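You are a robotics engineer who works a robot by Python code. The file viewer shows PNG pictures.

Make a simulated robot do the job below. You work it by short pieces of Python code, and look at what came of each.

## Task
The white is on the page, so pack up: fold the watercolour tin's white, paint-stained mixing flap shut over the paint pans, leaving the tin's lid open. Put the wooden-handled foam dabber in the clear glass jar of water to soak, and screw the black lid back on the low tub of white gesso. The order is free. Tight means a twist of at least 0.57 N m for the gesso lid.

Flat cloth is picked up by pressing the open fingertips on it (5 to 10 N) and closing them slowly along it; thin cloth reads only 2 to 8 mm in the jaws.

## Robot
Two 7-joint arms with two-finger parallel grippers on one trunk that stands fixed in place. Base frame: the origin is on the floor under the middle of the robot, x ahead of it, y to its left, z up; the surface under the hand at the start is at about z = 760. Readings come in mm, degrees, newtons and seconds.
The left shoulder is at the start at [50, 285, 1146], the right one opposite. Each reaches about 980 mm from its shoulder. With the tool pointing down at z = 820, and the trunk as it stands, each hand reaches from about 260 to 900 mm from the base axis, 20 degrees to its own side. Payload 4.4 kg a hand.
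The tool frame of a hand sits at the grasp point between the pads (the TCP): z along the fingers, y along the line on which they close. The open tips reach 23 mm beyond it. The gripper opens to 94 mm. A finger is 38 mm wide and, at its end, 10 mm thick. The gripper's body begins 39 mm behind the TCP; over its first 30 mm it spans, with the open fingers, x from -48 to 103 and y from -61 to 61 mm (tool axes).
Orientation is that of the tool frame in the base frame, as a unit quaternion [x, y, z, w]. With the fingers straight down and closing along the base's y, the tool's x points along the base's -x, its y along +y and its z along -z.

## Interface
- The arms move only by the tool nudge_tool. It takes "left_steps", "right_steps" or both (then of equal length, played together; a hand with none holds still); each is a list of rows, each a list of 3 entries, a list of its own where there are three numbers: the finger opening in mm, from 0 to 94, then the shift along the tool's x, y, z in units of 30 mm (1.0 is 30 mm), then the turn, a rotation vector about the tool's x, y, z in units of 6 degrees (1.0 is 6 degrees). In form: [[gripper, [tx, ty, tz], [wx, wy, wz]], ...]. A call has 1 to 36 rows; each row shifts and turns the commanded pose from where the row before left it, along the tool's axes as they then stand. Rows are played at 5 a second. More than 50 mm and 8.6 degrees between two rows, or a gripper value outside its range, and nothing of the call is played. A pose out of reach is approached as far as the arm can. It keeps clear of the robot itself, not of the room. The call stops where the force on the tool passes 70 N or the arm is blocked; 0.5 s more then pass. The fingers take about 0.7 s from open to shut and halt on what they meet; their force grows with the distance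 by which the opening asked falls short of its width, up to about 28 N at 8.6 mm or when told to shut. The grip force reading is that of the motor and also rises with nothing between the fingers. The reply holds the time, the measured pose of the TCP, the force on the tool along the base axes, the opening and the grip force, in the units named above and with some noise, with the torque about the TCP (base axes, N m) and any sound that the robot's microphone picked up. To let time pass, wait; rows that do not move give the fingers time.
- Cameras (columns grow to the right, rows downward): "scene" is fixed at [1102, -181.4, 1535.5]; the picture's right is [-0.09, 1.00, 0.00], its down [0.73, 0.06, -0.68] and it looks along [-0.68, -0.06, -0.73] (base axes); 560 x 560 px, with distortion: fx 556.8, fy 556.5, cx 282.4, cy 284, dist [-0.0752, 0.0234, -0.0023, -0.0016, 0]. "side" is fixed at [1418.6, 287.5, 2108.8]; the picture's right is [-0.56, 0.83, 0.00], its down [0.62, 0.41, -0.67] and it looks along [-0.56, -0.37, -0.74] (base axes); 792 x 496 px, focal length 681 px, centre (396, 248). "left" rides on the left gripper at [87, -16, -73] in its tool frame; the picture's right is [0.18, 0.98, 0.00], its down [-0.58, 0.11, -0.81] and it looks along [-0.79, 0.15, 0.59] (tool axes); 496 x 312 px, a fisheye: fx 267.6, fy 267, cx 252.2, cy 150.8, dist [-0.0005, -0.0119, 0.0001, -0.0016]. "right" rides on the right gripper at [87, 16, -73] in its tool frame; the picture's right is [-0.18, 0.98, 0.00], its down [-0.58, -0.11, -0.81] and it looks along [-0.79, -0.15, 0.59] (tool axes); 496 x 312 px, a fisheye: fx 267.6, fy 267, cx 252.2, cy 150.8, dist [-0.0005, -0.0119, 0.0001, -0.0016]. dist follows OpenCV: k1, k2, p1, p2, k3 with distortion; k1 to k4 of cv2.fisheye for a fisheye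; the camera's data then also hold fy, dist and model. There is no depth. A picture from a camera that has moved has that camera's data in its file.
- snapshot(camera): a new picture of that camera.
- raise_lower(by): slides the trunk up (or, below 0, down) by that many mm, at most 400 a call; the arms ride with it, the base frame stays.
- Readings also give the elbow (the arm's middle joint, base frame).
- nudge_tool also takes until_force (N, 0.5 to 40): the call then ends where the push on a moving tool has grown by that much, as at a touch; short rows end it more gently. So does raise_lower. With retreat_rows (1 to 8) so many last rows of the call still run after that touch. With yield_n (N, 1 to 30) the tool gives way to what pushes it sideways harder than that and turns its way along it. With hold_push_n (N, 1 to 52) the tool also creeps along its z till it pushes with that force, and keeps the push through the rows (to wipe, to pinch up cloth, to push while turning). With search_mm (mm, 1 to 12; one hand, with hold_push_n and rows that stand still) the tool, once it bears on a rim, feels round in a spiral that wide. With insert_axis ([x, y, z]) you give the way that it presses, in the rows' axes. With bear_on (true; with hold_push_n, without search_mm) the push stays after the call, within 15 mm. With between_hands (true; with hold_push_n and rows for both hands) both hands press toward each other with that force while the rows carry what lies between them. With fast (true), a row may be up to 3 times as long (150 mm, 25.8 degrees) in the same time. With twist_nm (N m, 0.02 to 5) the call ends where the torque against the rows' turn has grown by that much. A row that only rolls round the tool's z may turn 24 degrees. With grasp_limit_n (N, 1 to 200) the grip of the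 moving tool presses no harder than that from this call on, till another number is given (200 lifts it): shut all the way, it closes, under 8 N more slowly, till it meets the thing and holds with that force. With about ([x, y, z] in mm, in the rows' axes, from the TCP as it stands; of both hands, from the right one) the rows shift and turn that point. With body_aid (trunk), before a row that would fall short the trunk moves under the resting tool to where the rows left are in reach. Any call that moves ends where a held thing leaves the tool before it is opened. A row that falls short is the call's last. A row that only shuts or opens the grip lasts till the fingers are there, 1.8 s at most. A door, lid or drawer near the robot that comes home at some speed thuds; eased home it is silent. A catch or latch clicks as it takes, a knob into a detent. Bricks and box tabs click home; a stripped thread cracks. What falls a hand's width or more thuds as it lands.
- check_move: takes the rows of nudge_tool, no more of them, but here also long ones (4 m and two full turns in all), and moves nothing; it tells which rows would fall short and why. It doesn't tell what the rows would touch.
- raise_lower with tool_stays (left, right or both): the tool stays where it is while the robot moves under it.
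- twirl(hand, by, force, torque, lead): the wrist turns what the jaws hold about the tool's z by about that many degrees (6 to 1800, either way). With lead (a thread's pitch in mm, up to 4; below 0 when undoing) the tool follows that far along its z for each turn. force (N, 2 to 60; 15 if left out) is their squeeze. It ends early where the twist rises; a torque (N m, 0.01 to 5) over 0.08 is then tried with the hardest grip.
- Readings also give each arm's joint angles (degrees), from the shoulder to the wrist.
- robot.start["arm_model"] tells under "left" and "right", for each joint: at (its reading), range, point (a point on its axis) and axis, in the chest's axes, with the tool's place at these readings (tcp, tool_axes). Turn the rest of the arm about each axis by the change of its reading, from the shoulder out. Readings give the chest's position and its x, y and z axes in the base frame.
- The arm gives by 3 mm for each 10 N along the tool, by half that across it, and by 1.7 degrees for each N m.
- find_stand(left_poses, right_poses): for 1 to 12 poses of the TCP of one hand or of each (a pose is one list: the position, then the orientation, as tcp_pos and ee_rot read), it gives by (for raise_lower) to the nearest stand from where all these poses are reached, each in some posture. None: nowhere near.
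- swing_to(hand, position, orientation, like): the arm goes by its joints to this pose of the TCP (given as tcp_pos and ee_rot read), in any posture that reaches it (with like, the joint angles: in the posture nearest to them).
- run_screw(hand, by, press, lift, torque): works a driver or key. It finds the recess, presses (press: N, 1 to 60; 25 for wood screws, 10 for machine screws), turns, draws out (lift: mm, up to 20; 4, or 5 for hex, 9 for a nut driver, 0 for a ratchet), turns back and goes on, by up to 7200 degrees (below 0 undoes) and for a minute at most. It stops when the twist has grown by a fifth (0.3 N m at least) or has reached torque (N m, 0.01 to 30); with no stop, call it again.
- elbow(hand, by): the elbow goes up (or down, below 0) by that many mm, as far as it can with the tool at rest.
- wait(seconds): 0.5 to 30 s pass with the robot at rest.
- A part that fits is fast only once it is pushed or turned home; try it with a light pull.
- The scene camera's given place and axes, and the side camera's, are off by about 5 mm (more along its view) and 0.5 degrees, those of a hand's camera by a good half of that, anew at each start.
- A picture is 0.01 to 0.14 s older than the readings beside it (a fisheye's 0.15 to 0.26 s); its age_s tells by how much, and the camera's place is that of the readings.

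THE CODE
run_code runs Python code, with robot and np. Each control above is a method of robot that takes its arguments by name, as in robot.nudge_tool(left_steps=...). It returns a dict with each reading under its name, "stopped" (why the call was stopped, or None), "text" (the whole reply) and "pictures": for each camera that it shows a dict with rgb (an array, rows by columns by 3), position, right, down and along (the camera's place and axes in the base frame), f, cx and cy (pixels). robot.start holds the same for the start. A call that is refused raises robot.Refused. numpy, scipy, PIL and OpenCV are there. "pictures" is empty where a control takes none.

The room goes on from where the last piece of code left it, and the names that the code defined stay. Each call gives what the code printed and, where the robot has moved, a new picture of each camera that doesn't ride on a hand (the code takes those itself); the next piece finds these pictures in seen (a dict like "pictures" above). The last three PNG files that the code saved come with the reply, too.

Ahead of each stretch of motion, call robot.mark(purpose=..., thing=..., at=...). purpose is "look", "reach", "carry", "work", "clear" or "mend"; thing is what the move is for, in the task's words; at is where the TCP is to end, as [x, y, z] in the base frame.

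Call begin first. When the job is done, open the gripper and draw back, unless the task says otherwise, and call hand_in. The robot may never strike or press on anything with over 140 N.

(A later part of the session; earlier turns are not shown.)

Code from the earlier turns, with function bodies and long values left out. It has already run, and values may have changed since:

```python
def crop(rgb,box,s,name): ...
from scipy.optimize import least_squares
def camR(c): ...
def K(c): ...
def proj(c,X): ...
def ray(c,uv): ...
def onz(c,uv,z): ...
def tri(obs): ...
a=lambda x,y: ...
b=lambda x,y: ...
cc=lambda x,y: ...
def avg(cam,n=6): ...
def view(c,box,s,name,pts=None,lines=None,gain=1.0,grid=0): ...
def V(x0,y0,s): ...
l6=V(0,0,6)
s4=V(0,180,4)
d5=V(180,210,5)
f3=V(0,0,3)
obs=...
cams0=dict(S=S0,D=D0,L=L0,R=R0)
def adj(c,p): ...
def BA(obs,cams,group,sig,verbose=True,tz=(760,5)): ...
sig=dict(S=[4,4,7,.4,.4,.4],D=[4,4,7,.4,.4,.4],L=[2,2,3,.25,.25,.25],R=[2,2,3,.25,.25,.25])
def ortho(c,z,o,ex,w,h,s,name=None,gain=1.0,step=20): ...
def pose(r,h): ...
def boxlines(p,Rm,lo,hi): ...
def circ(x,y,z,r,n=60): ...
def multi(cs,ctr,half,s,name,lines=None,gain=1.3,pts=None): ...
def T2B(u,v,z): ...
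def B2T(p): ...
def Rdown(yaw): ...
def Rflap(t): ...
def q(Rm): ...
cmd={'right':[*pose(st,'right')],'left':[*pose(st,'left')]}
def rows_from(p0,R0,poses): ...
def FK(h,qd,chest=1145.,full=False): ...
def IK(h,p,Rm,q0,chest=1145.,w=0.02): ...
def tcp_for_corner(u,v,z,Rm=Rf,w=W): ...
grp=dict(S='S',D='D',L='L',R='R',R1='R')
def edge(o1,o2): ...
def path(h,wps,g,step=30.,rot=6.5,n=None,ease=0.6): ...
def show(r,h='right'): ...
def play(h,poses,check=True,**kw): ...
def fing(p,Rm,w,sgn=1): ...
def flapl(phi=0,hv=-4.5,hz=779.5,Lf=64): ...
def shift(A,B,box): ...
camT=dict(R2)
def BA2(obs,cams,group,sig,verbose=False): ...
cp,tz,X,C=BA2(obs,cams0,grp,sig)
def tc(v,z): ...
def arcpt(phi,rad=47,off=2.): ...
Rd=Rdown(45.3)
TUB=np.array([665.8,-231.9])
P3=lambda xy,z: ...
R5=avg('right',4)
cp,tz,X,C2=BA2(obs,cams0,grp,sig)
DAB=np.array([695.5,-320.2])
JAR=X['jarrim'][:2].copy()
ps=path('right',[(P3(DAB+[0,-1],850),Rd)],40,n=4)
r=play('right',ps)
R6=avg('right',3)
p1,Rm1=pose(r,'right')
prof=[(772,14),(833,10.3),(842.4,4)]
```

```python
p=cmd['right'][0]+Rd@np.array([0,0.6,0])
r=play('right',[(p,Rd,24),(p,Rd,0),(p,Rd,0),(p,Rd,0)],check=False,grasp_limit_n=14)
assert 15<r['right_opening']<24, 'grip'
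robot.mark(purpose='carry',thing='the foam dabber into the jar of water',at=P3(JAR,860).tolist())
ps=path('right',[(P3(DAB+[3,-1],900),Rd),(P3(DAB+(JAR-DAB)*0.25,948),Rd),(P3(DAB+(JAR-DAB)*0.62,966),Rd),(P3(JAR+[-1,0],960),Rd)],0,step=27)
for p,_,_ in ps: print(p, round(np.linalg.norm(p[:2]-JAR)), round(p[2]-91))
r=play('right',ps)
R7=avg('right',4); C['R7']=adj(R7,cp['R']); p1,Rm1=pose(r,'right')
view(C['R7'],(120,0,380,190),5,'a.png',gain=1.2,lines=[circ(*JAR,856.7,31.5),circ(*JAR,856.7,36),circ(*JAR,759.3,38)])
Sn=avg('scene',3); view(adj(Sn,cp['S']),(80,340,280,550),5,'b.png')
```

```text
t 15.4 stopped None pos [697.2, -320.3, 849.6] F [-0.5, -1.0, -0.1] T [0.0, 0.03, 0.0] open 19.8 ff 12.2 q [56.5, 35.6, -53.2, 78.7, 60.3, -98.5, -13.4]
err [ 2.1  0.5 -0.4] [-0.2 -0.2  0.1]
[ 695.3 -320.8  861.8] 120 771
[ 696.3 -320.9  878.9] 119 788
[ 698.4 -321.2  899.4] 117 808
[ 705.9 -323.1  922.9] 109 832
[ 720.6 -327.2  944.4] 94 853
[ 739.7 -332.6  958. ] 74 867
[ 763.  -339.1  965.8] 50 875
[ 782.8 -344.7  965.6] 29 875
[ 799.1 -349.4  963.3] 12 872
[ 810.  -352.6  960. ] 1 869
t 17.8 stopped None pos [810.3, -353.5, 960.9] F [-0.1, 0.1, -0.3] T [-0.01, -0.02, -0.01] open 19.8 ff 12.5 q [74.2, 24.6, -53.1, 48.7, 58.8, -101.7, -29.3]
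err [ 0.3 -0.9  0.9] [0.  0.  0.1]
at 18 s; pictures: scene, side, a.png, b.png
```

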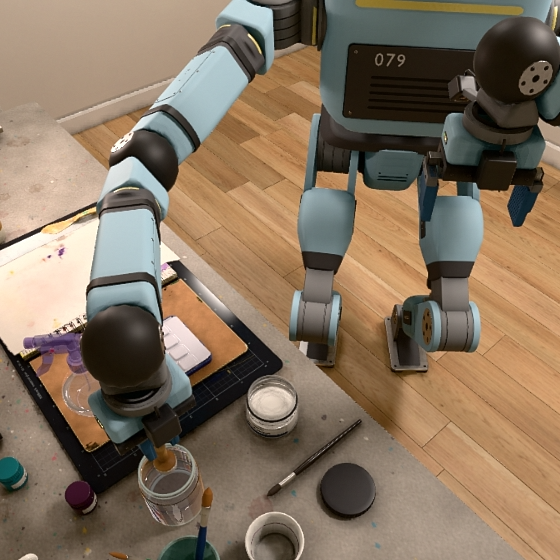

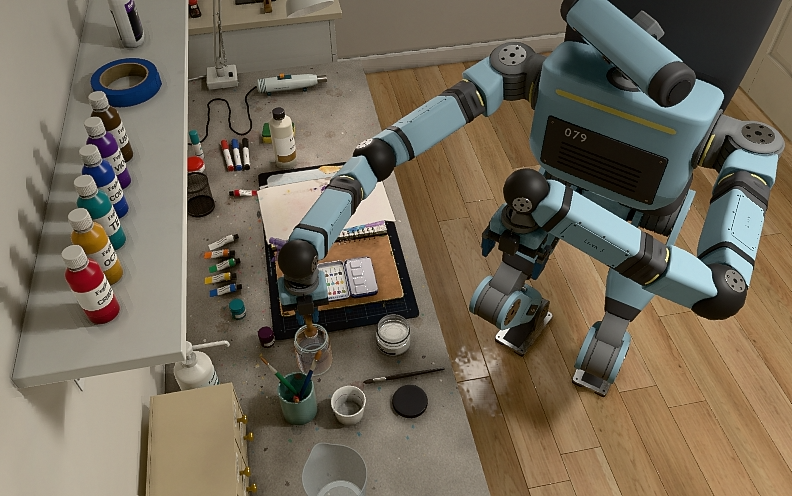

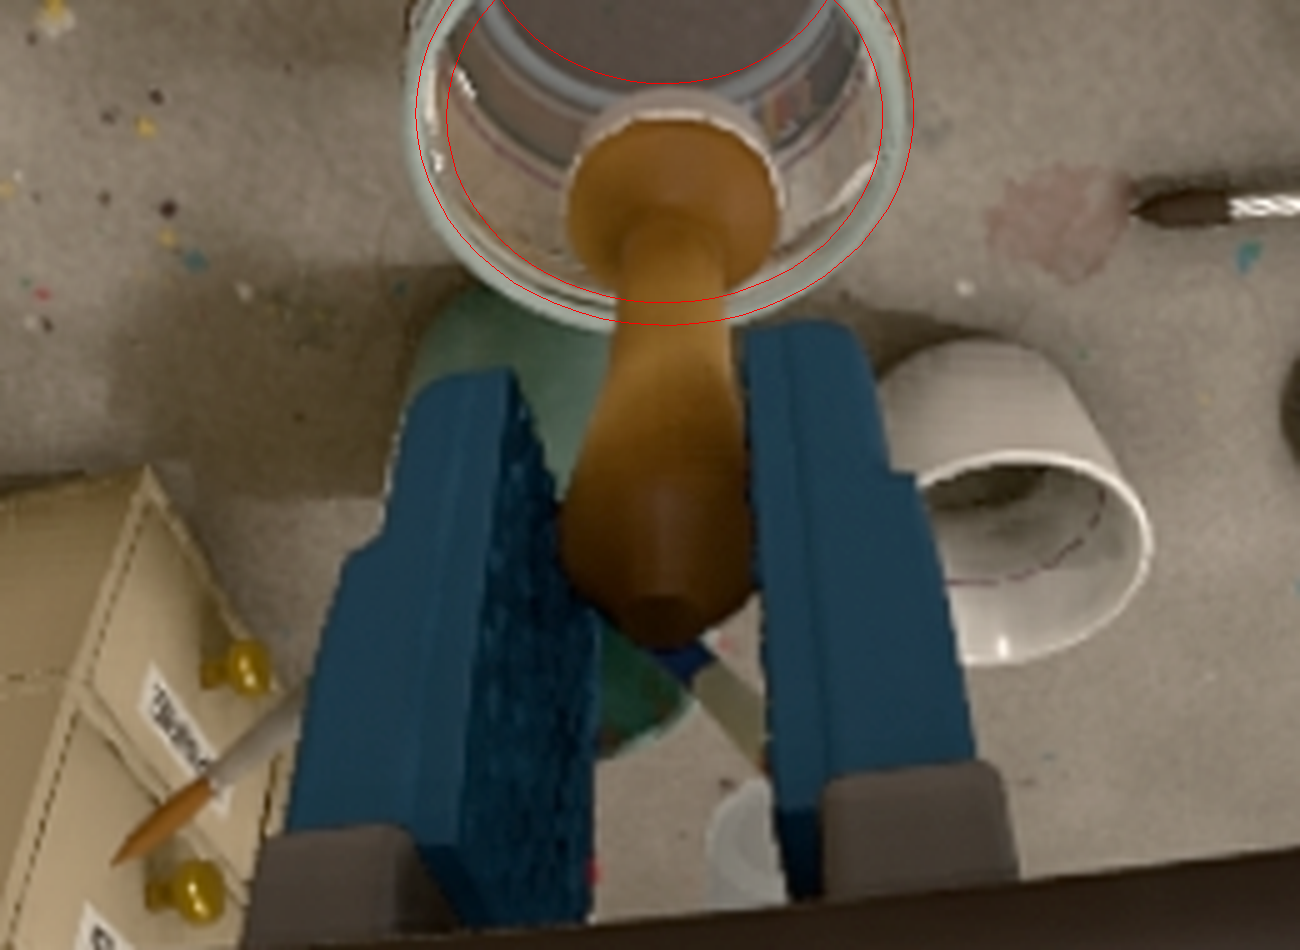

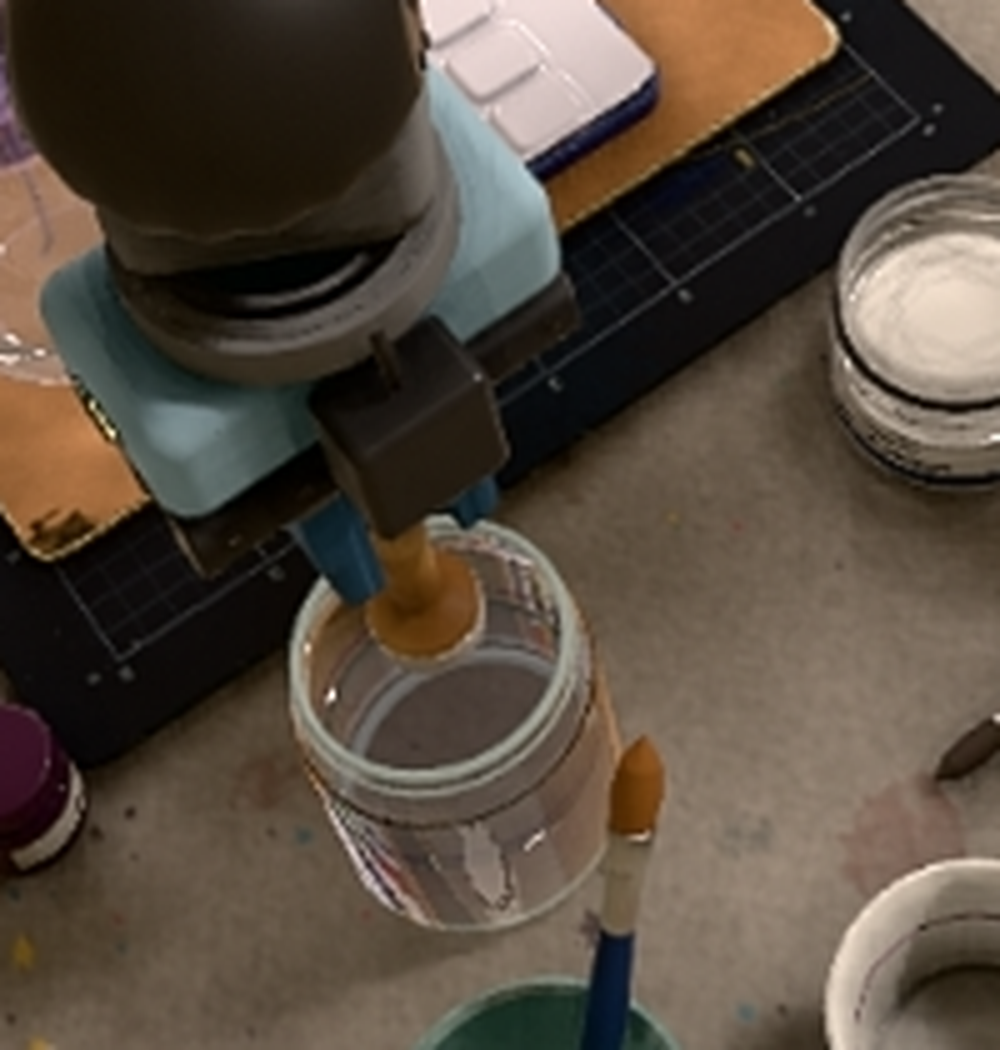

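```python
def fitcirc(sets,x0,fixz=None,fixr=None):
    def res(x):
        z=x[2] if fixz is None else fixz; rr=x[3] if fixr is None else fixr; out=[]
        for c,us in sets:
            Pp=proj(c,circ(x[0],x[1],z,rr,361)); 
            for u in us:
                i=np.argmin(np.linalg.norm(Pp-u,axis=1)); i=min(max(i,1),359); t=Pp[i+1]-Pp[i-1]; t/=np.linalg.norm(t); d=np.array(u)-Pp[i]; out.append(t[0]*d[1]-t[1]*d[0])
        return np.r_[out,1e-3*(x-x0)]
    s=least_squares(res,np.array(x0,float),diff_step=1e-5); return s.x,round(float(np.sqrt(np.mean(s.fun[:-4]**2))),2)
v5=V(120,0,5); s5=V(80,340,5); j8=V(80,50,8)
sets=[(C['R7'],[v5(*u) for u in [(428,20),(413,80),(413,140),(433,200),(470,255),(530,297),(600,322),(750,314),(810,283),(860,235),(893,170),(901,110),(893,50),(876,10)]]),
(C['S'],[s5(*u) for u in [(298,660),(310,720),(350,762),(410,778),(470,767),(530,728),(565,680),(573,630),(555,575),(510,535),(315,603)]]),
(C['R5'],[j8(*u) for u in [(500,830),(400,805),(300,795),(200,805),(130,835),(92,900),(110,970),(170,1040),(260,1105),(340,1135)]])]
print(fitcirc(sets,[811,-352.6,856.7,34])); print(fitcirc(sets[:1],[811,-352.6,856.7,34],fixz=858))
# finger step geometry from the hand picture (near side x=+19)
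ct=adj(camT,cp['R'])
for nm,u in {'tip pad':(745,330),'outer near tip':(862,345),'thin end':(890,472),'step':(916,474),'base':(972,755),'L tip pad':(513,370),'L thin end':(383,535),'L step':(348,556),'L base':(290,828)}.items():
    d=ray(ct,v5(*u)); pp=ct['position']+d*(18.8-ct['position'][0])/d[0]; print(nm,pp)
```

```text
(array([ 811.5, -353.3,  858.6,   35.3]), 0.72)
(array([ 811.3, -353.9,  856.7,   35.7]), 0.52)
tip pad [18.8 11.1 23.5]
outer near tip [18.8 21.2 19.1]
thin end [18.8 21.5  2.2]
step [18.8 23.5  1.6]
base [ 18.8  23.8 -25.4]
L tip pad [ 18.8 -10.3  22.8]
L thin end [ 18.8 -19.8   3. ]
L step [ 18.8 -22.7   1.2]
L base [ 18.8 -22.9 -25.5]
at 18 s; pictures: none, as the robot has not moved
```

```python
JAR=np.array([811.4,-353.5])
r=play('right',path('right',[(P3(JAR+[-0.5,0.3],888),Rd)],0,n=5))
p1,Rm1=pose(r,'right'); e=P3(JAR,0)[:2]-p1[:2]; print('off centre',e)
assert np.linalg.norm(e)<3.5
tgt=cmd['right'][0].copy(); tgt[:2]+=e*0.7
ps=[(P3(tgt,z),Rd,0) for z in (883,878,873,868,864,860,857,854.5,852.5)]
r=play('right',ps,until_force=3); print(r['text'][:300])
R8=avg('right',3); C['R8']=adj(R8,cp['R'])
view(C['R8'],(100,0,400,200),4,'a.png',gain=1.2,lines=[circ(*JAR,858.6,35.3)])
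Dn=avg('side',3); view(Dn,(270,290,360,390),8,'b.png',gain=1.3)
```

```text
t 19.2 stopped None pos [811.2, -354.1, 887.3] F [-0.3, -0.1, 0.0] T [-0.02, -0.01, -0.03] open 19.8 ff 12.3 q [70.3, 24.0, -55.2, 46.3, 58.7, -95.3, -30.3]
err [ 0.3 -0.9 -0.7] [0.  0.  0.1]
off centre [0.2 0.6]
t 21.5 stopped stopped in row 9 (right hand): the force on the tool changed by as much as was asked; the commanded pose now lies on the row's line, as far along as the tool got pos [810.3, -353.5, 856.0] F [-0.5, 0.8, 0.3] T [-0.01, -0.03, 0.03] open 19.8 ff 12.1 q [68.5, 23.2, -55.2, 44.4, 57.9, -92.7, -31.1]
err [0. 0. 0.] [0. 0. 0.]
t: 21.5
left_tcp_pos: [590.4, -4.4, 1146.6]
left_ee_rot: [-0.001, 1.0, 0.0, 0.0]
left_wrist_force: [0.3, -0.4, 0.8]
left_torque: [0.0, 0.03, -0.03]
left_opening: 93.8
left_finger_force: 0.1
left_joint angles: [88.3, 9.5, -64.1, 84.3, 85.4, -115.3, 73.5]
left_elbow: [465.2, 336.8, 1139.0]
right_tcp_p
at 22 s; pictures: scene, side, a.png, b.png
```

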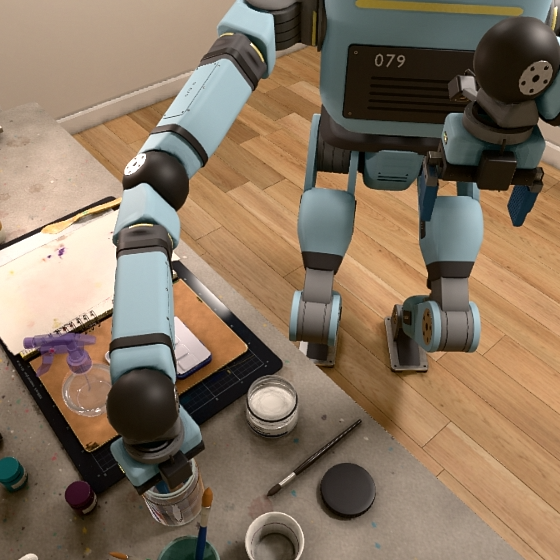

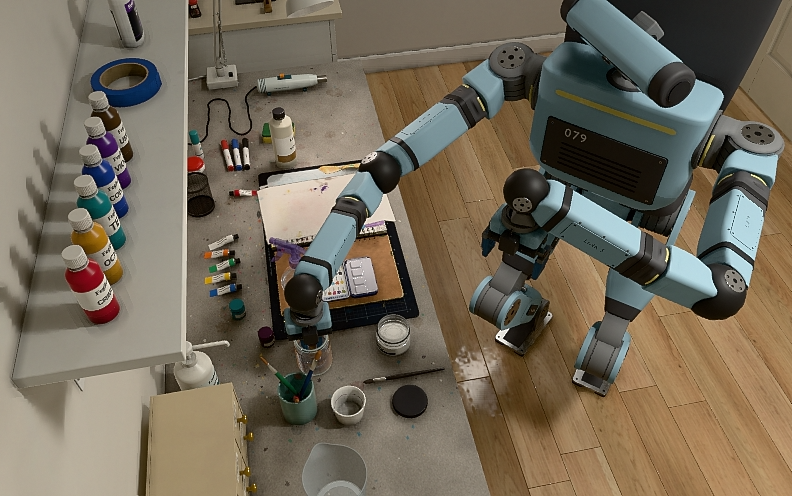

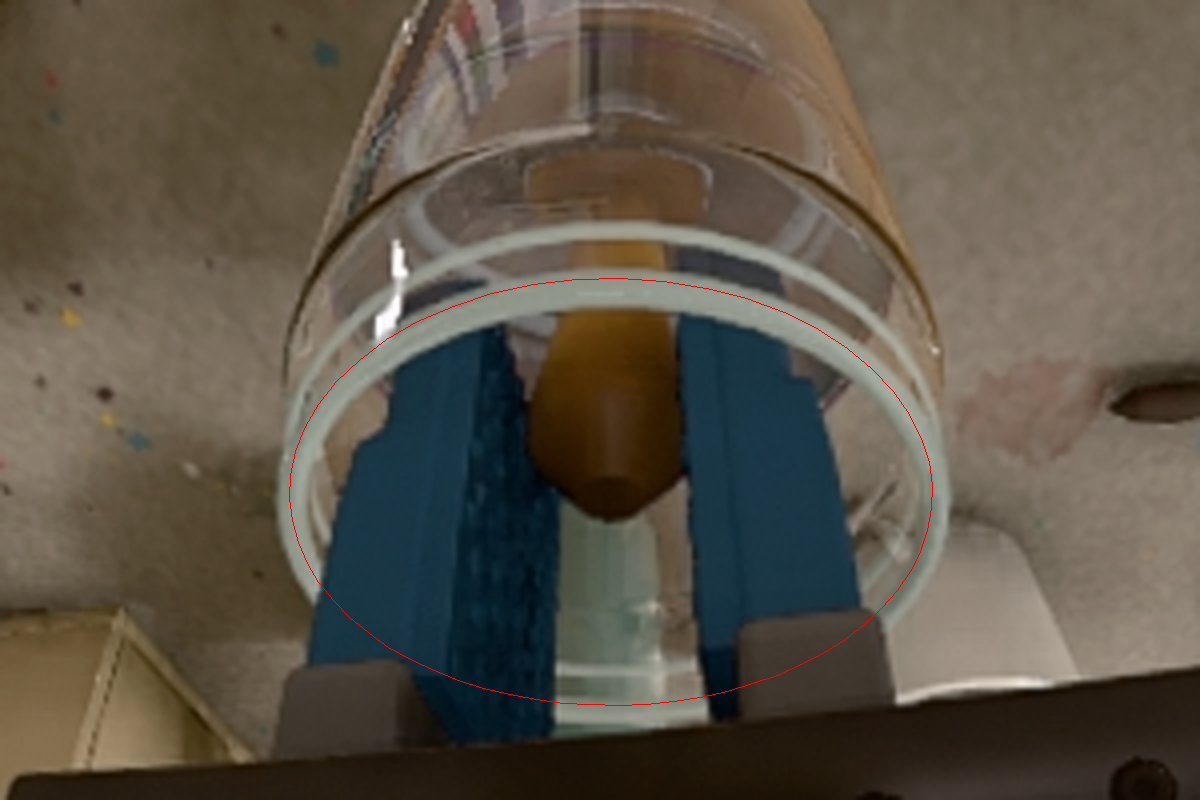

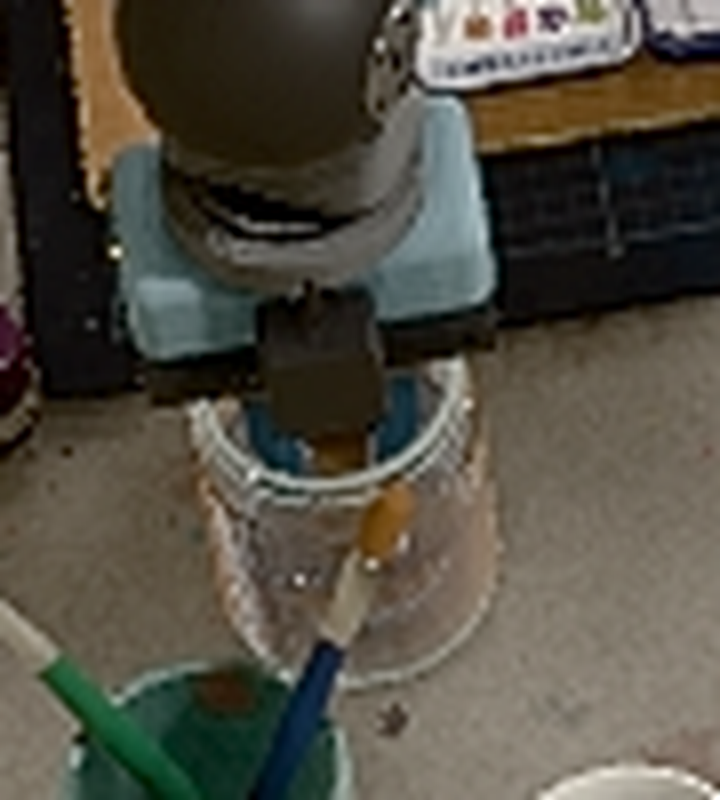

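```python
p=cmd['right'][0].copy()
robot.mark(purpose='clear',thing='the foam dabber',at=P3(p,915).tolist())
cmd['right'][1]=cmd['right'][1]
Rn=cmd['right'][1]
ps=[(p,Rn,24.5),(p,Rn,24.5)]+[(P3(p+[0.3,0,0],z),Rn,24.5) for z in (860,868,880,894,906,914)]
r=play('right',ps)
R9=avg('right',3); C['R9']=adj(R9,cp['R'])
view(C['R9'],(100,0,400,200),4,'a.png',gain=1.2,lines=[circ(*JAR,858.6,35.3)])
Dn=avg('side',3); view(Dn,(270,290,360,390),8,'b.png',gain=1.3)
Sn=avg('scene',3); view(adj(Sn,cp['S']),(110,420,230,540),7,'c.png')
```

```text
t 24.0 stopped None pos [810.9, -352.4, 915.0] F [0.5, 0.0, 0.9] T [0.03, 0.01, 0.01] open 24.7 ff 0.0 q [71.6, 24.2, -53.9, 47.3, 58.3, -98.0, -29.9]
err [0.3 1.1 1. ] [0. 0. 0.]
at 24 s; pictures: scene, side, a.png, b.png, c.png
```

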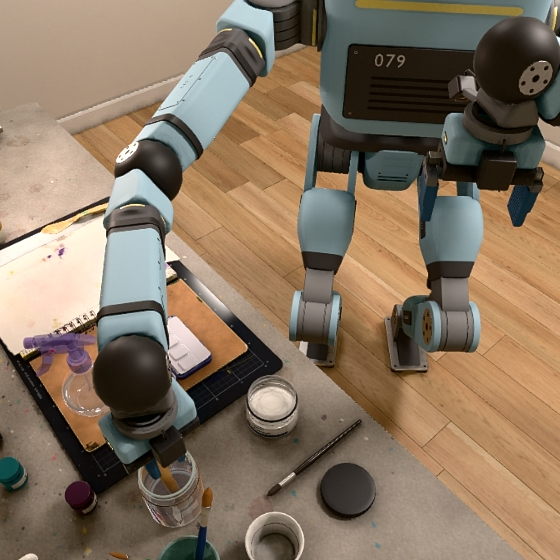

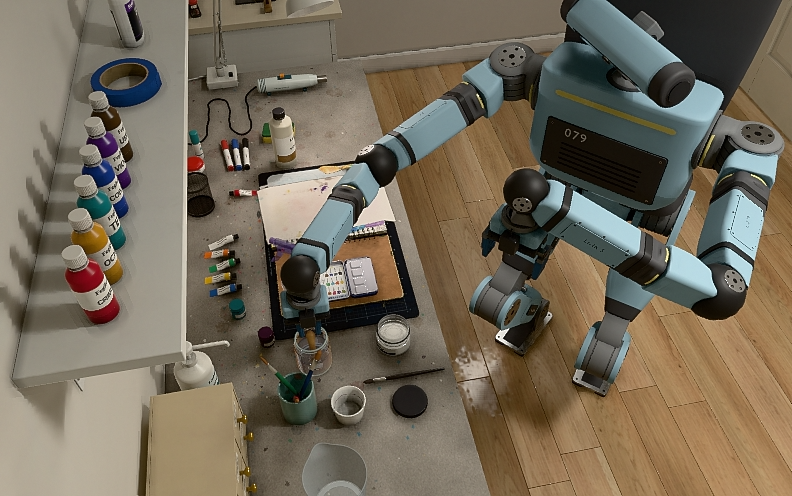

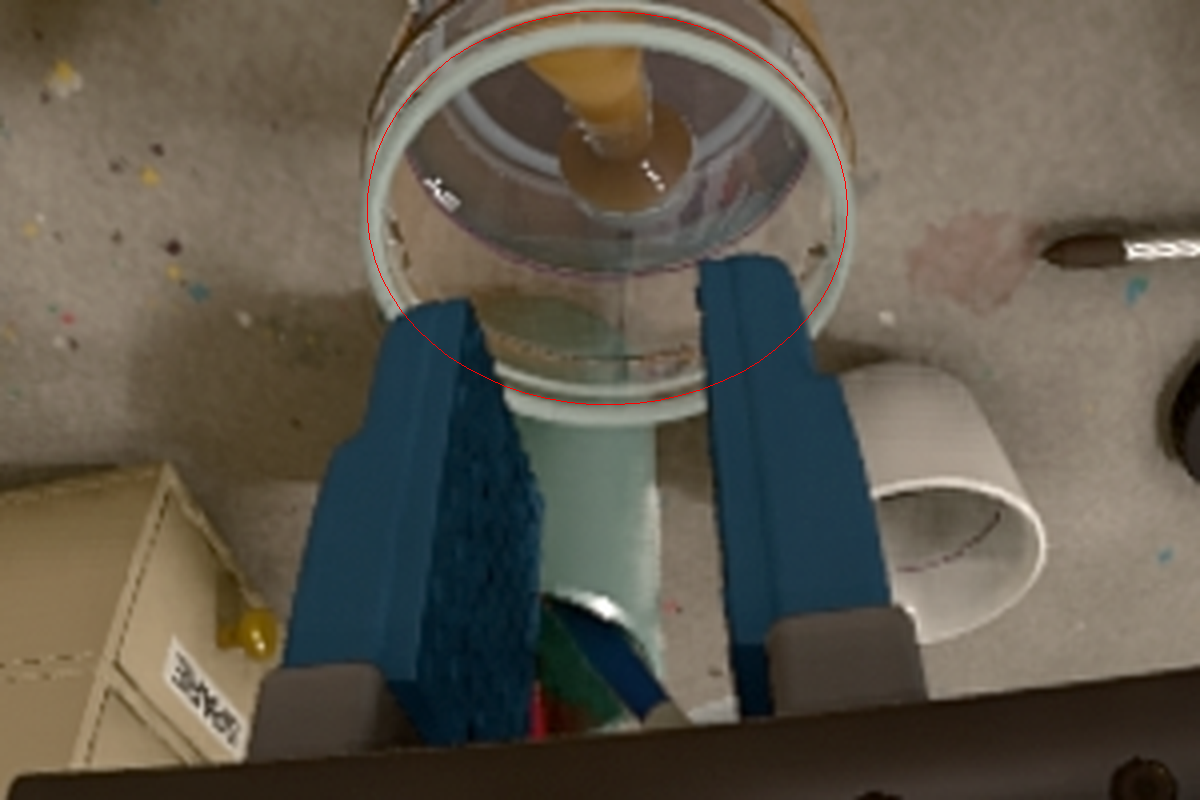

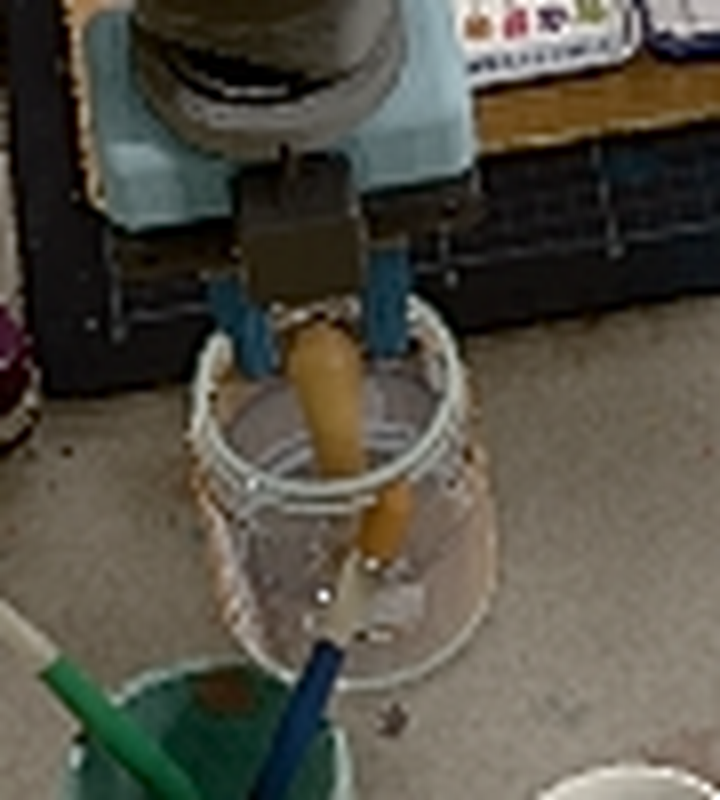

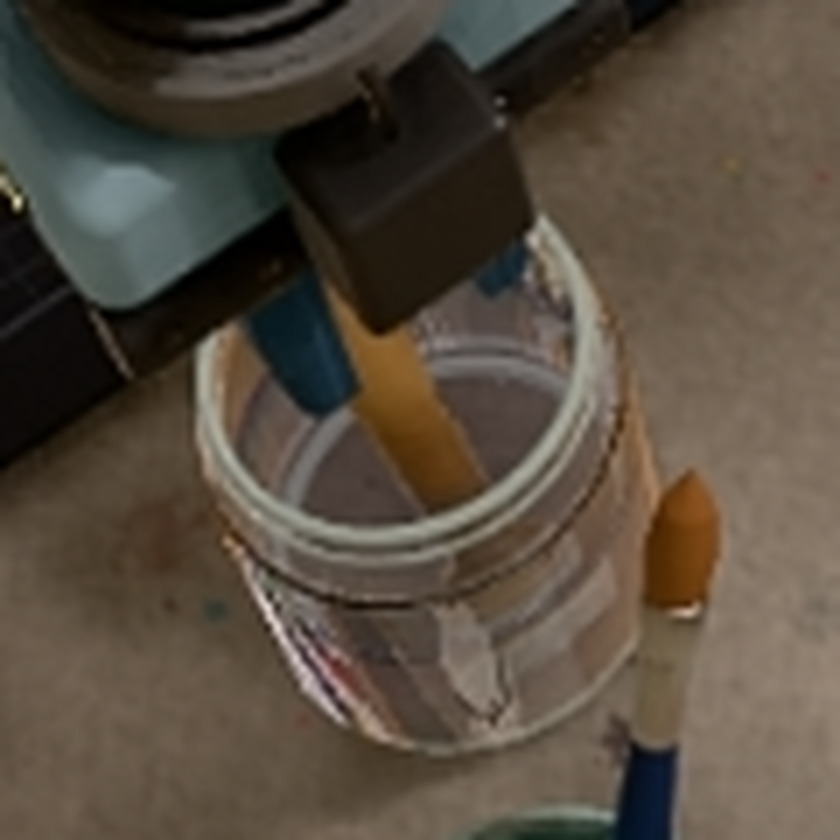

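```python
def hand_dist(p,Rm,w,pts):
    Q=(np.array(pts)-p)@Rm
    boxes=[([-19,w/2,-39],[19,w/2+14,23]),([-19,-w/2-14,-39],[19,-w/2,23]),([-30,-50,-100],[30,50,-39]),([-49,-17,-85],[-29,17,-45]),([30,-5,-110],[115,36,-58])]
    return min(np.linalg.norm(np.maximum(0,np.maximum(np.array(lo)-Q,Q-np.array(hi))),axis=1).min() for lo,hi in boxes)
OBS=np.r_[np.linspace([855,-284,921],[905,-325,780],15),np.linspace([940,-372,931],[900,-315,780],15),circ(811.5,-353.5,860,38),circ(870.5,-208,810,38),circ(*TUB,819,39),np.linspace([660,-477,928],[679,-571,928],10),circ(900,-322,850,42)]
LID=X['lid'][:2].copy(); YL=140
ps=path('right',[([778,-312,930],Rdown(62)),([758,-215,912],Rdown(98)),([770,-135,862],Rdown(130)),(P3(LID,832),Rdown(YL))],lambda s: 24.5 if s<0.2 else 94,step=30,rot=7.3,ease=0.4)
for p,Rm,g in ps: print(p,g,round(hand_dist(p,Rm,g,OBS)))
assert min(hand_dist(p,Rm,g,OBS) for p,Rm,g in ps)>20
robot.mark(purpose='reach',thing='the black lid',at=P3(LID,784).tolist())
r=play('right',ps,grasp_limit_n=200)
R10=avg('right',4); C['R10']=adj(R10,cp['R'])
view(C['R10'],(0,0,496,200),3,'a.png',gain=1.3,lines=[circ(*LID,769,39),circ(*LID,759.3,39)])
view(C['R10'],(170,0,330,130),8,'b.png',gain=2.0)
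```

```text
[ 801.  -343.8  919.6] 24.5 37
[ 790.4 -332.   925.4] 24.5 43
[ 780.9 -318.3  929.5] 24.5 46
[ 774.8 -302.9  929.8] 94 31
[ 769.5 -285.7  928.2] 94 22
[ 764.6 -267.3  925.2] 94 31
[ 760.9 -248.1  921. ] 94 37
[ 758.6 -229.   916. ] 94 52
[ 758.1 -210.4  910.5] 94 69
[ 759.2 -192.5  903.1] 94 61
[ 761.6 -175.5  893.5] 94 52
[ 764.6 -159.5  882.4] 94 44
[ 767.7 -144.9  870.8] 94 44
[ 770.8 -132.   859. ] 94 48
[ 774.5 -121.   845.2] 94 55
[ 778.1 -112.   832. ] 94 64
t 27.7 stopped None pos [778.4, -111.2, 832.4] F [-0.5, 0.2, -0.2] T [-0.02, 0.03, -0.01] open 94.2 ff 0.0 q [69.4, 8.6, -67.4, 48.5, 62.0, -90.2, -104.2]
err [0.3 0.8 0.4] [-0.1  0.  -0.1]
at 28 s; pictures: scene, side, a.png, b.png
```

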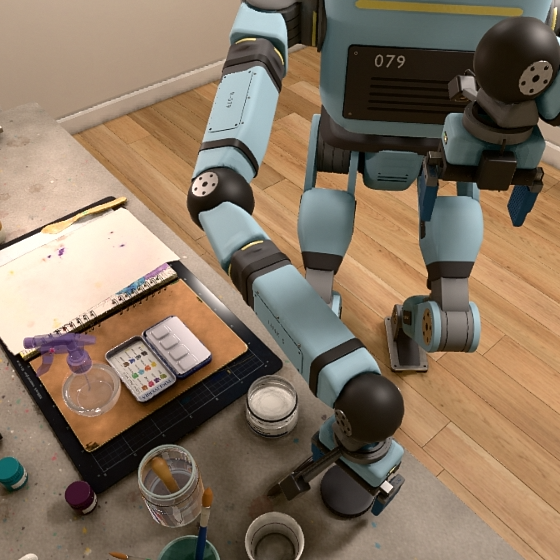

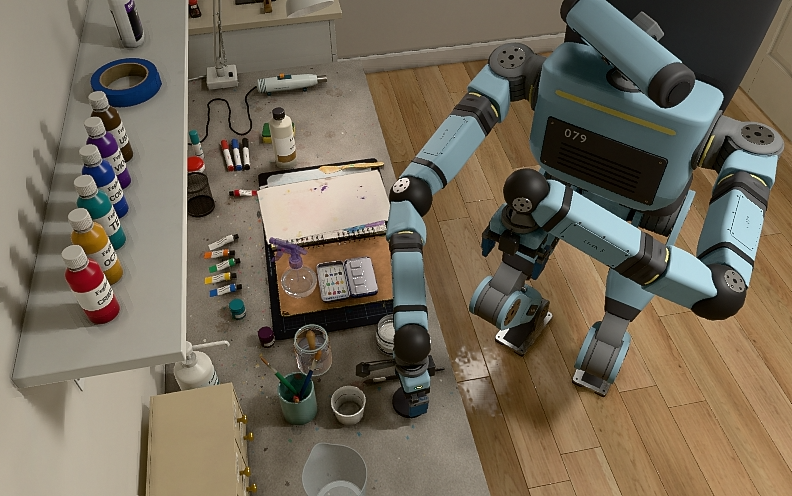

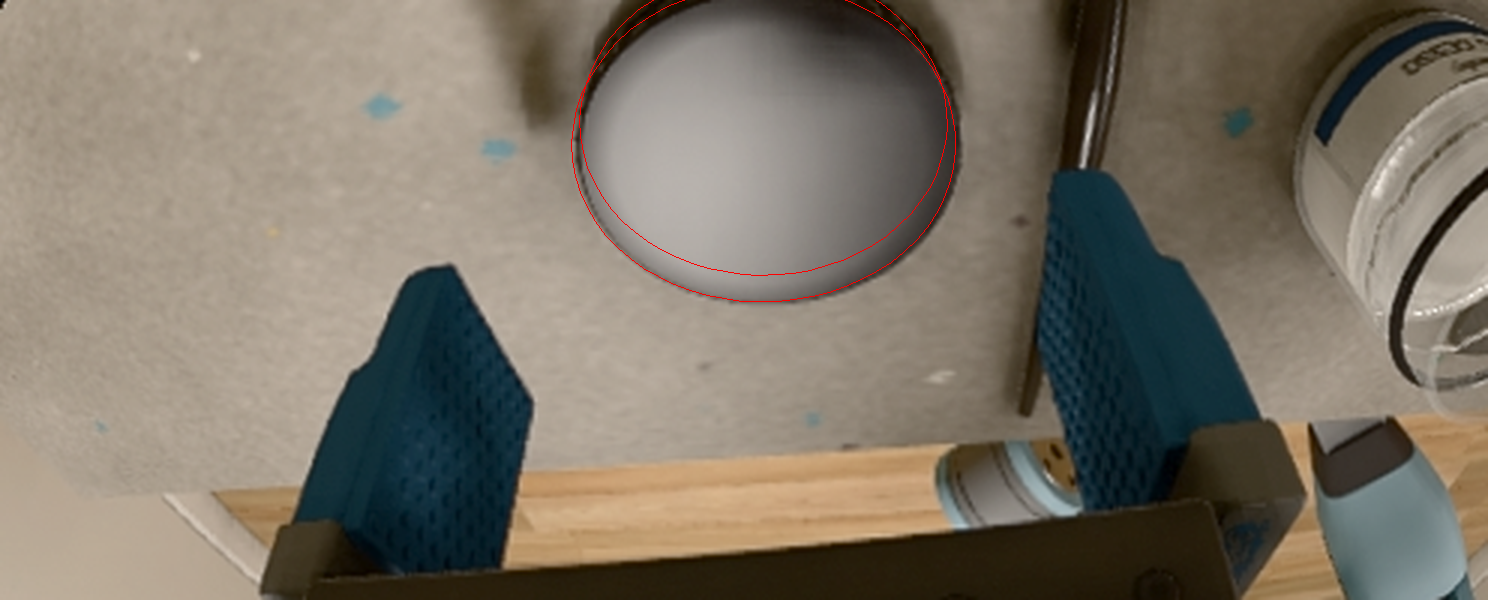

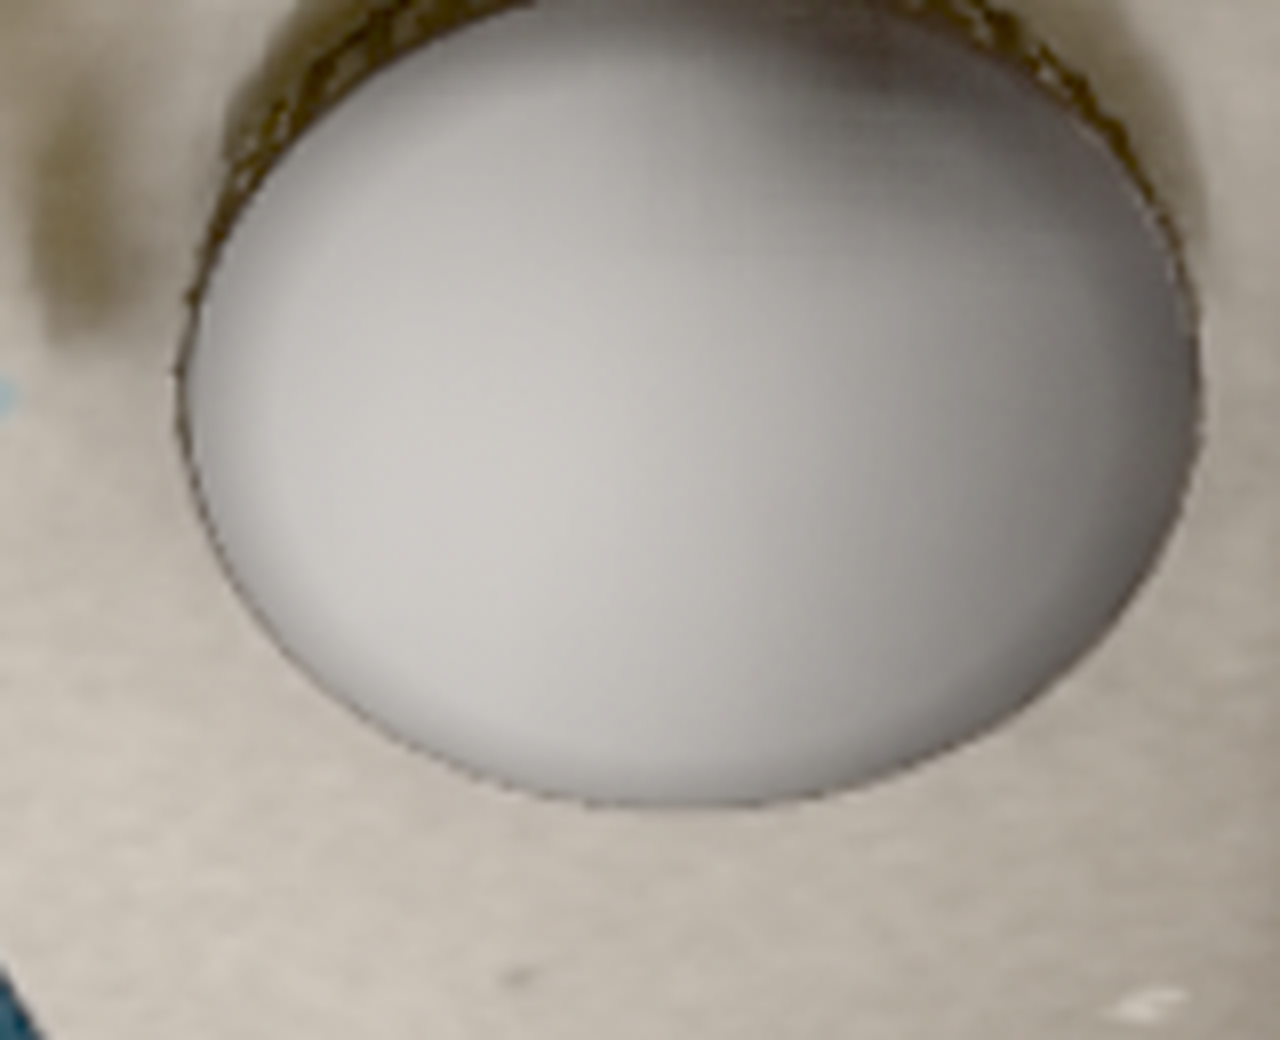

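```python
cams0['R10']=R10; grp['R10']='R'; cams0['R9']=R9; grp['R9']='R'
for k,u in {'t_spot1':f3(1238,122),'t_spot3':f3(498,149),'t_spot4':f3(382,106),'t_spot7':f3(939,377),'t_spot8':f3(812,418),'brushend':f3(1026,414)}.items():
    print(k,proj(C['R10'],X[k])[0]-u); obs[k]['R10']=u
v4=V(100,0,4)
for k,u in {'t_spot2':v4(1136,289),'t_w2':v4(887,318),'t_yel':v4(150,176) }.items(): print(k,proj(C['R9'],X[k])[0]-u)
obs['t_spot2']['R9']=v4(1136,289); obs['t_w2']['R9']=v4(887,318)
obs['m_c2'].pop('L',None)
cp,tz,X,C2=BA2(obs,cams0,grp,sig); C.update(C2)
l8=V(170,0,8)
lidpts=[l8(*u) for u in [(530,2),(400,62),(300,138),(235,220),(197,320),(184,420),(205,520),(260,618),(350,708),(470,773),(600,805),(750,805),(880,778),(1000,722),(1100,640),(1170,530),(1200,410),(1185,290),(1140,185),(1060,100),(950,35)]]
for z in (768,769,770,771): print(z,fitcirc([(C['R10'],lidpts)],[778,-112,z,39],fixz=z))
view(C['R10'],(420,0,496,150),8,'a.png',gain=1.2)
multi([C['S'],C['D'],C['R']],[666,-232,795],52,560,'b.png',gain=1.0)
```

```text
t_spot1 [-1.3  0.2]
t_spot3 [-0.9 -0.1]
t_spot4 [-0.9 -0.1]
t_spot7 [-1.1 -0. ]
t_spot8 [-0.8  0.5]
brushend [-1.9 -0.7]
t_spot2 [-0.3 -1.3]
t_w2 [-0.2 -1.6]
t_yel [-24.3 -52.3]
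cost 82.25606412572509 table,halfwidth,len,dy [759.7  18.8  23.2   1. ] {'D': [-0.56, -0.21, -2.6, -0.0, 0.22, -0.14], 'L': [-0.18, 1.64, -1.02, 0.36, -0.12, 0.06], 'R': [-0.15, 0.77, -1.95, 0.11, -0.05, 0.05], 'S': [-0.78, 3.58, -4.76, -0.1, -0.35, 0.09]} [[0.17, 0.08, 0.2, 0.1, -0.01, 0.12], [-1.56, -0.74, -0.46, -0.07, -0.01, 0.01], [1.27, 1.32, 0.42, 0.06, 0.01, 0.02], [-0.06, -0.24, -0.3, 0.02, -0.06, -0.07], [-0.32, 0.1, 0.08, 0.03, 0.08, -0.0], [-0.06, -0.53, -0.12, -0.11, 0.0, 0.04]]
finger res [[-0.8, -0.3], [0.5, -0.1], [0.6, 0.3], [-0.6, 1.1], [0.5, -0.2], [-0.0, -0.6]]
768 (array([ 776.5, -111. ,  768. ,   39. ]), 0.39)
769 (array([ 776.9, -111.5,  769. ,   38.7]), 0.39)
770 (array([ 777.3, -112. ,  770. ,   38.4]), 0.39)
771 (array([ 777.8, -112.5,  771. ,   38.2]), 0.39)
box (237, 370, 305, 438) scale 8 xoff 0
box (369, 310, 415, 356) scale 12 xoff 544
box (385, 44, 431, 90) scale 12 xoff 1096
at 28 s; pictures: a.png, b.png
```

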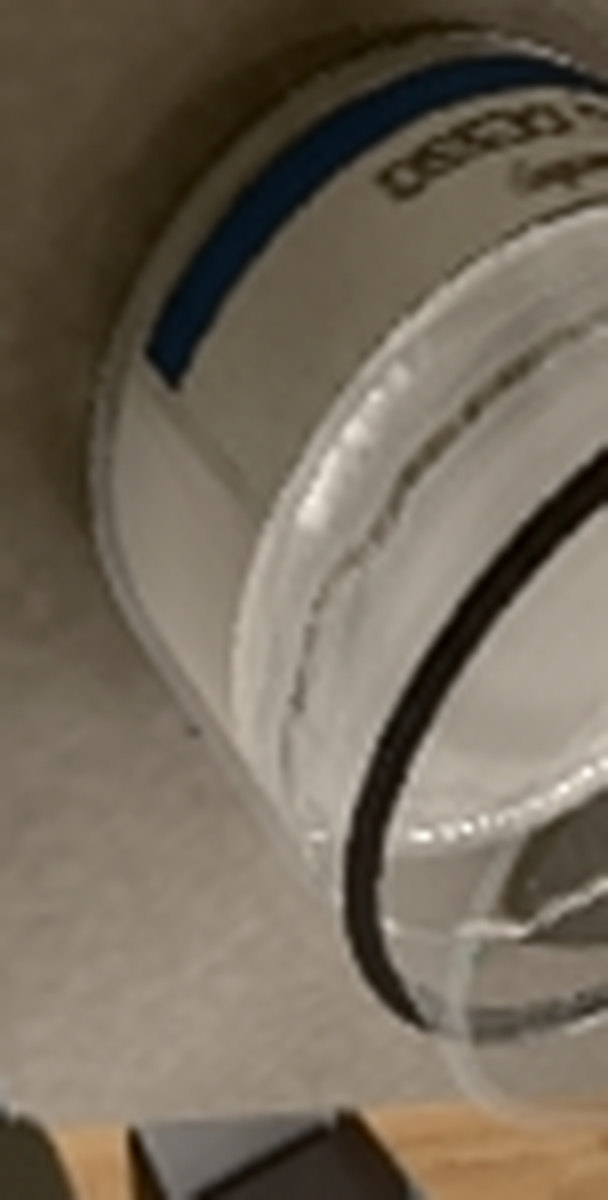

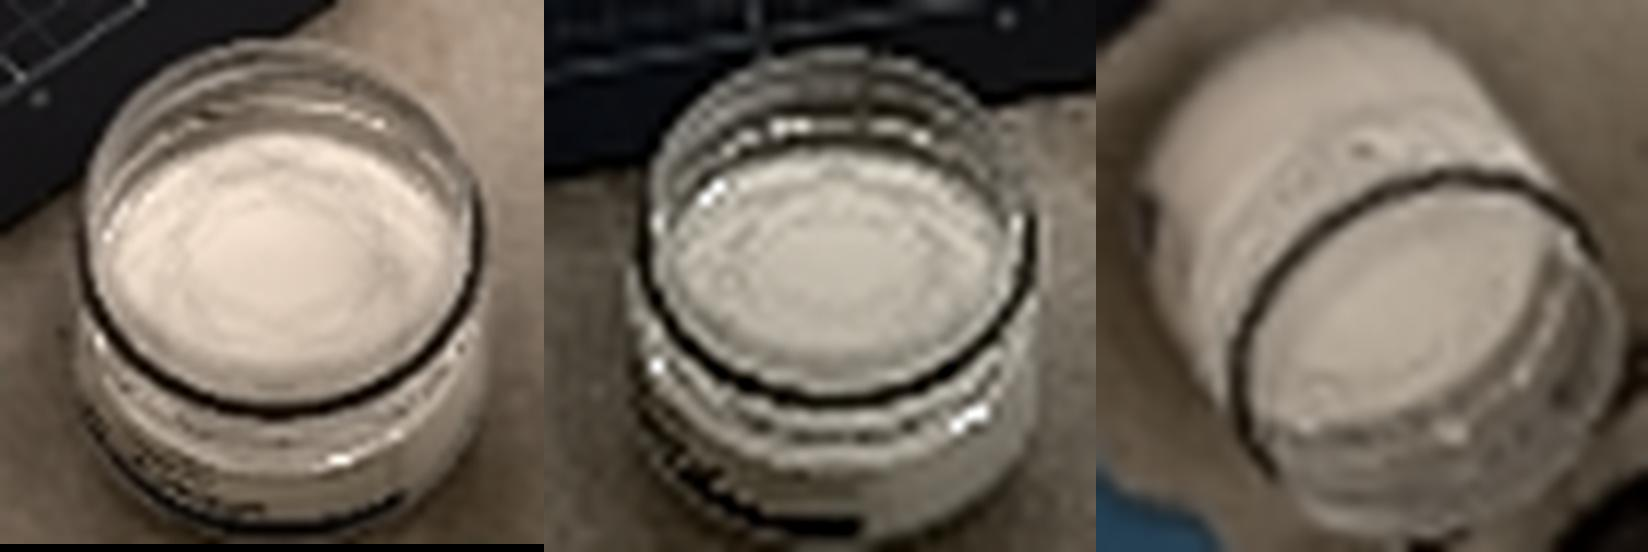

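```python
ts=V(237,370,8); td=V(369,310,12); tr=V(385,44,12); t5=V(295,0,9); t10=V(420,0,8)
ring=[(C['S'],[ts(*u) for u in [(82,240),(100,305),(140,362),(200,398),(275,412),(350,397),(420,358),(462,300),(479,235)]]),
(C['D'],[td(u[0]-544,u[1]) for u in [(645,250),(668,315),(720,368),(790,398),(850,402),(920,387),(980,345),(1020,285),(1031,240)]]),
(C['R'],[tr(u[0]-1096,u[1]) for u in [(1270,470),(1242,410),(1242,345),(1285,265),(1360,205),(1450,178),(1530,195),(1590,250)]]),
(C['R5'],[t5(*u) for u in [(325,640),(390,555),(480,487),(580,438),(700,405),(800,397),(900,412)]]),
(C['R10'],[t10(*u) for u in [(600,470),(520,555),(450,650),(395,760),(365,870),(368,950),(400,1010)]])]
print('ring',fitcirc(ring,[666,-231.3,812,38]))
top=[(C['S'],[ts(*u) for u in [(90,190),(130,110),(200,58),(280,42),(360,62),(430,115),(468,185)]]),
(C['D'],[td(u[0]-544,u[1]) for u in [(660,170),(710,100),(780,58),(850,50),(920,68),(985,120)]]),
(C['R'],[tr(u[0]-1096,u[1]) for u in [(1310,500),(1390,530),(1480,510),(1570,440),(1612,360),(1605,290)]]),
(C['R5'],[t5(*u) for u in [(1050,585),(1110,660),(1137,760),(1120,880),(1060,985),(960,1075),(800,1140),(640,1168)]]),
(C['R10'],[t10(*u) for u in [(505,850),(465,940),(455,1020),(480,1090),(540,1122)]])]
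print('top',fitcirc(top,[666,-231.3,820,37]))
base=[(C['R5'],[t5(*u) for u in [(150,440),(175,345),(250,250),(350,175),(470,120),(600,100),(720,130)]]),
(C['R10'],[t10(*u) for u in [(92,480),(100,380),(150,260),(230,160),(330,75),(440,30)]])]
print('base',fitcirc(base,[666,-231.3,762,39],fixz=762))
ls=V(310,451,8); ld=V(384,375,11)
lS=[ls(*u) for u in [(290,98),(400,125),(480,195),(522,290),(510,400),(440,480),(320,510),(200,478),(120,400),(90,290),(120,185),(190,122)]]
print('lid',fitcirc([(C['R10'],lidpts),(C['S'],lS)],[778,-112,770,39]))
```

```text
ring (array([ 666.3, -231.8,  810.9,   37.3]), 0.34)
top (array([ 666.1, -231.8,  823.8,   34.9]), 0.58)
base (array([ 666.5, -231.9,  762. ,   38.6]), 0.63)
lid (array([ 777.4, -112. ,  769.9,   38.4]), 0.42)
at 28 s; pictures: none, as the robot has not moved
```

```python
LID=np.array([777.4,-112.0]); TUB=np.array([666.3,-231.8]); RL=Rdown(YL)
r=play('right',path('right',[(P3(LID,792),RL)],94,n=4))
p1,Rm1=pose(r,'right'); e=LID-p1[:2]; print('off',e)
tgt=cmd['right'][0][:2]+0.7*e
r=play('right',[(P3(tgt,z),RL,94) for z in (789,786.5,785,784)],until_force=4)
R11=avg('right',4); C['R11']=adj(R11,cp['R']); p1,Rm1=pose(r,'right')
view(C['R11'],(130,20,380,200),5,'a.png',gain=1.5,lines=[circ(*LID,770,38.4),circ(*LID,759.7,38.6)])
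print('lid in tool',Rm1.T@(P3(LID,770)-p1))
```

```text
t 28.8 stopped None pos [778.7, -111.0, 793.2] F [0.2, 0.8, 0.2] T [-0.01, -0.01, -0.03] open 94.2 ff 0.1 q [67.1, 7.4, -67.9, 45.3, 60.7, -86.7, -105.5]
err [1.3 1.  1.2] [-0.1 -0.1 -0.2]
off [-1.3 -1. ]
t 29.8 stopped None pos [777.8, -110.9, 784.6] F [-0.6, -0.3, 0.1] T [-0.03, -0.01, 0.0] open 94.2 ff 0.0 q [66.7, 7.3, -68.0, 45.0, 60.5, -86.1, -105.7]
err [1.3 1.8 0.6] [-0.  -0.1 -0.2]
lid in tool [ 0.4  1.1 14.6]
at 30 s; pictures: scene, side, a.png
```

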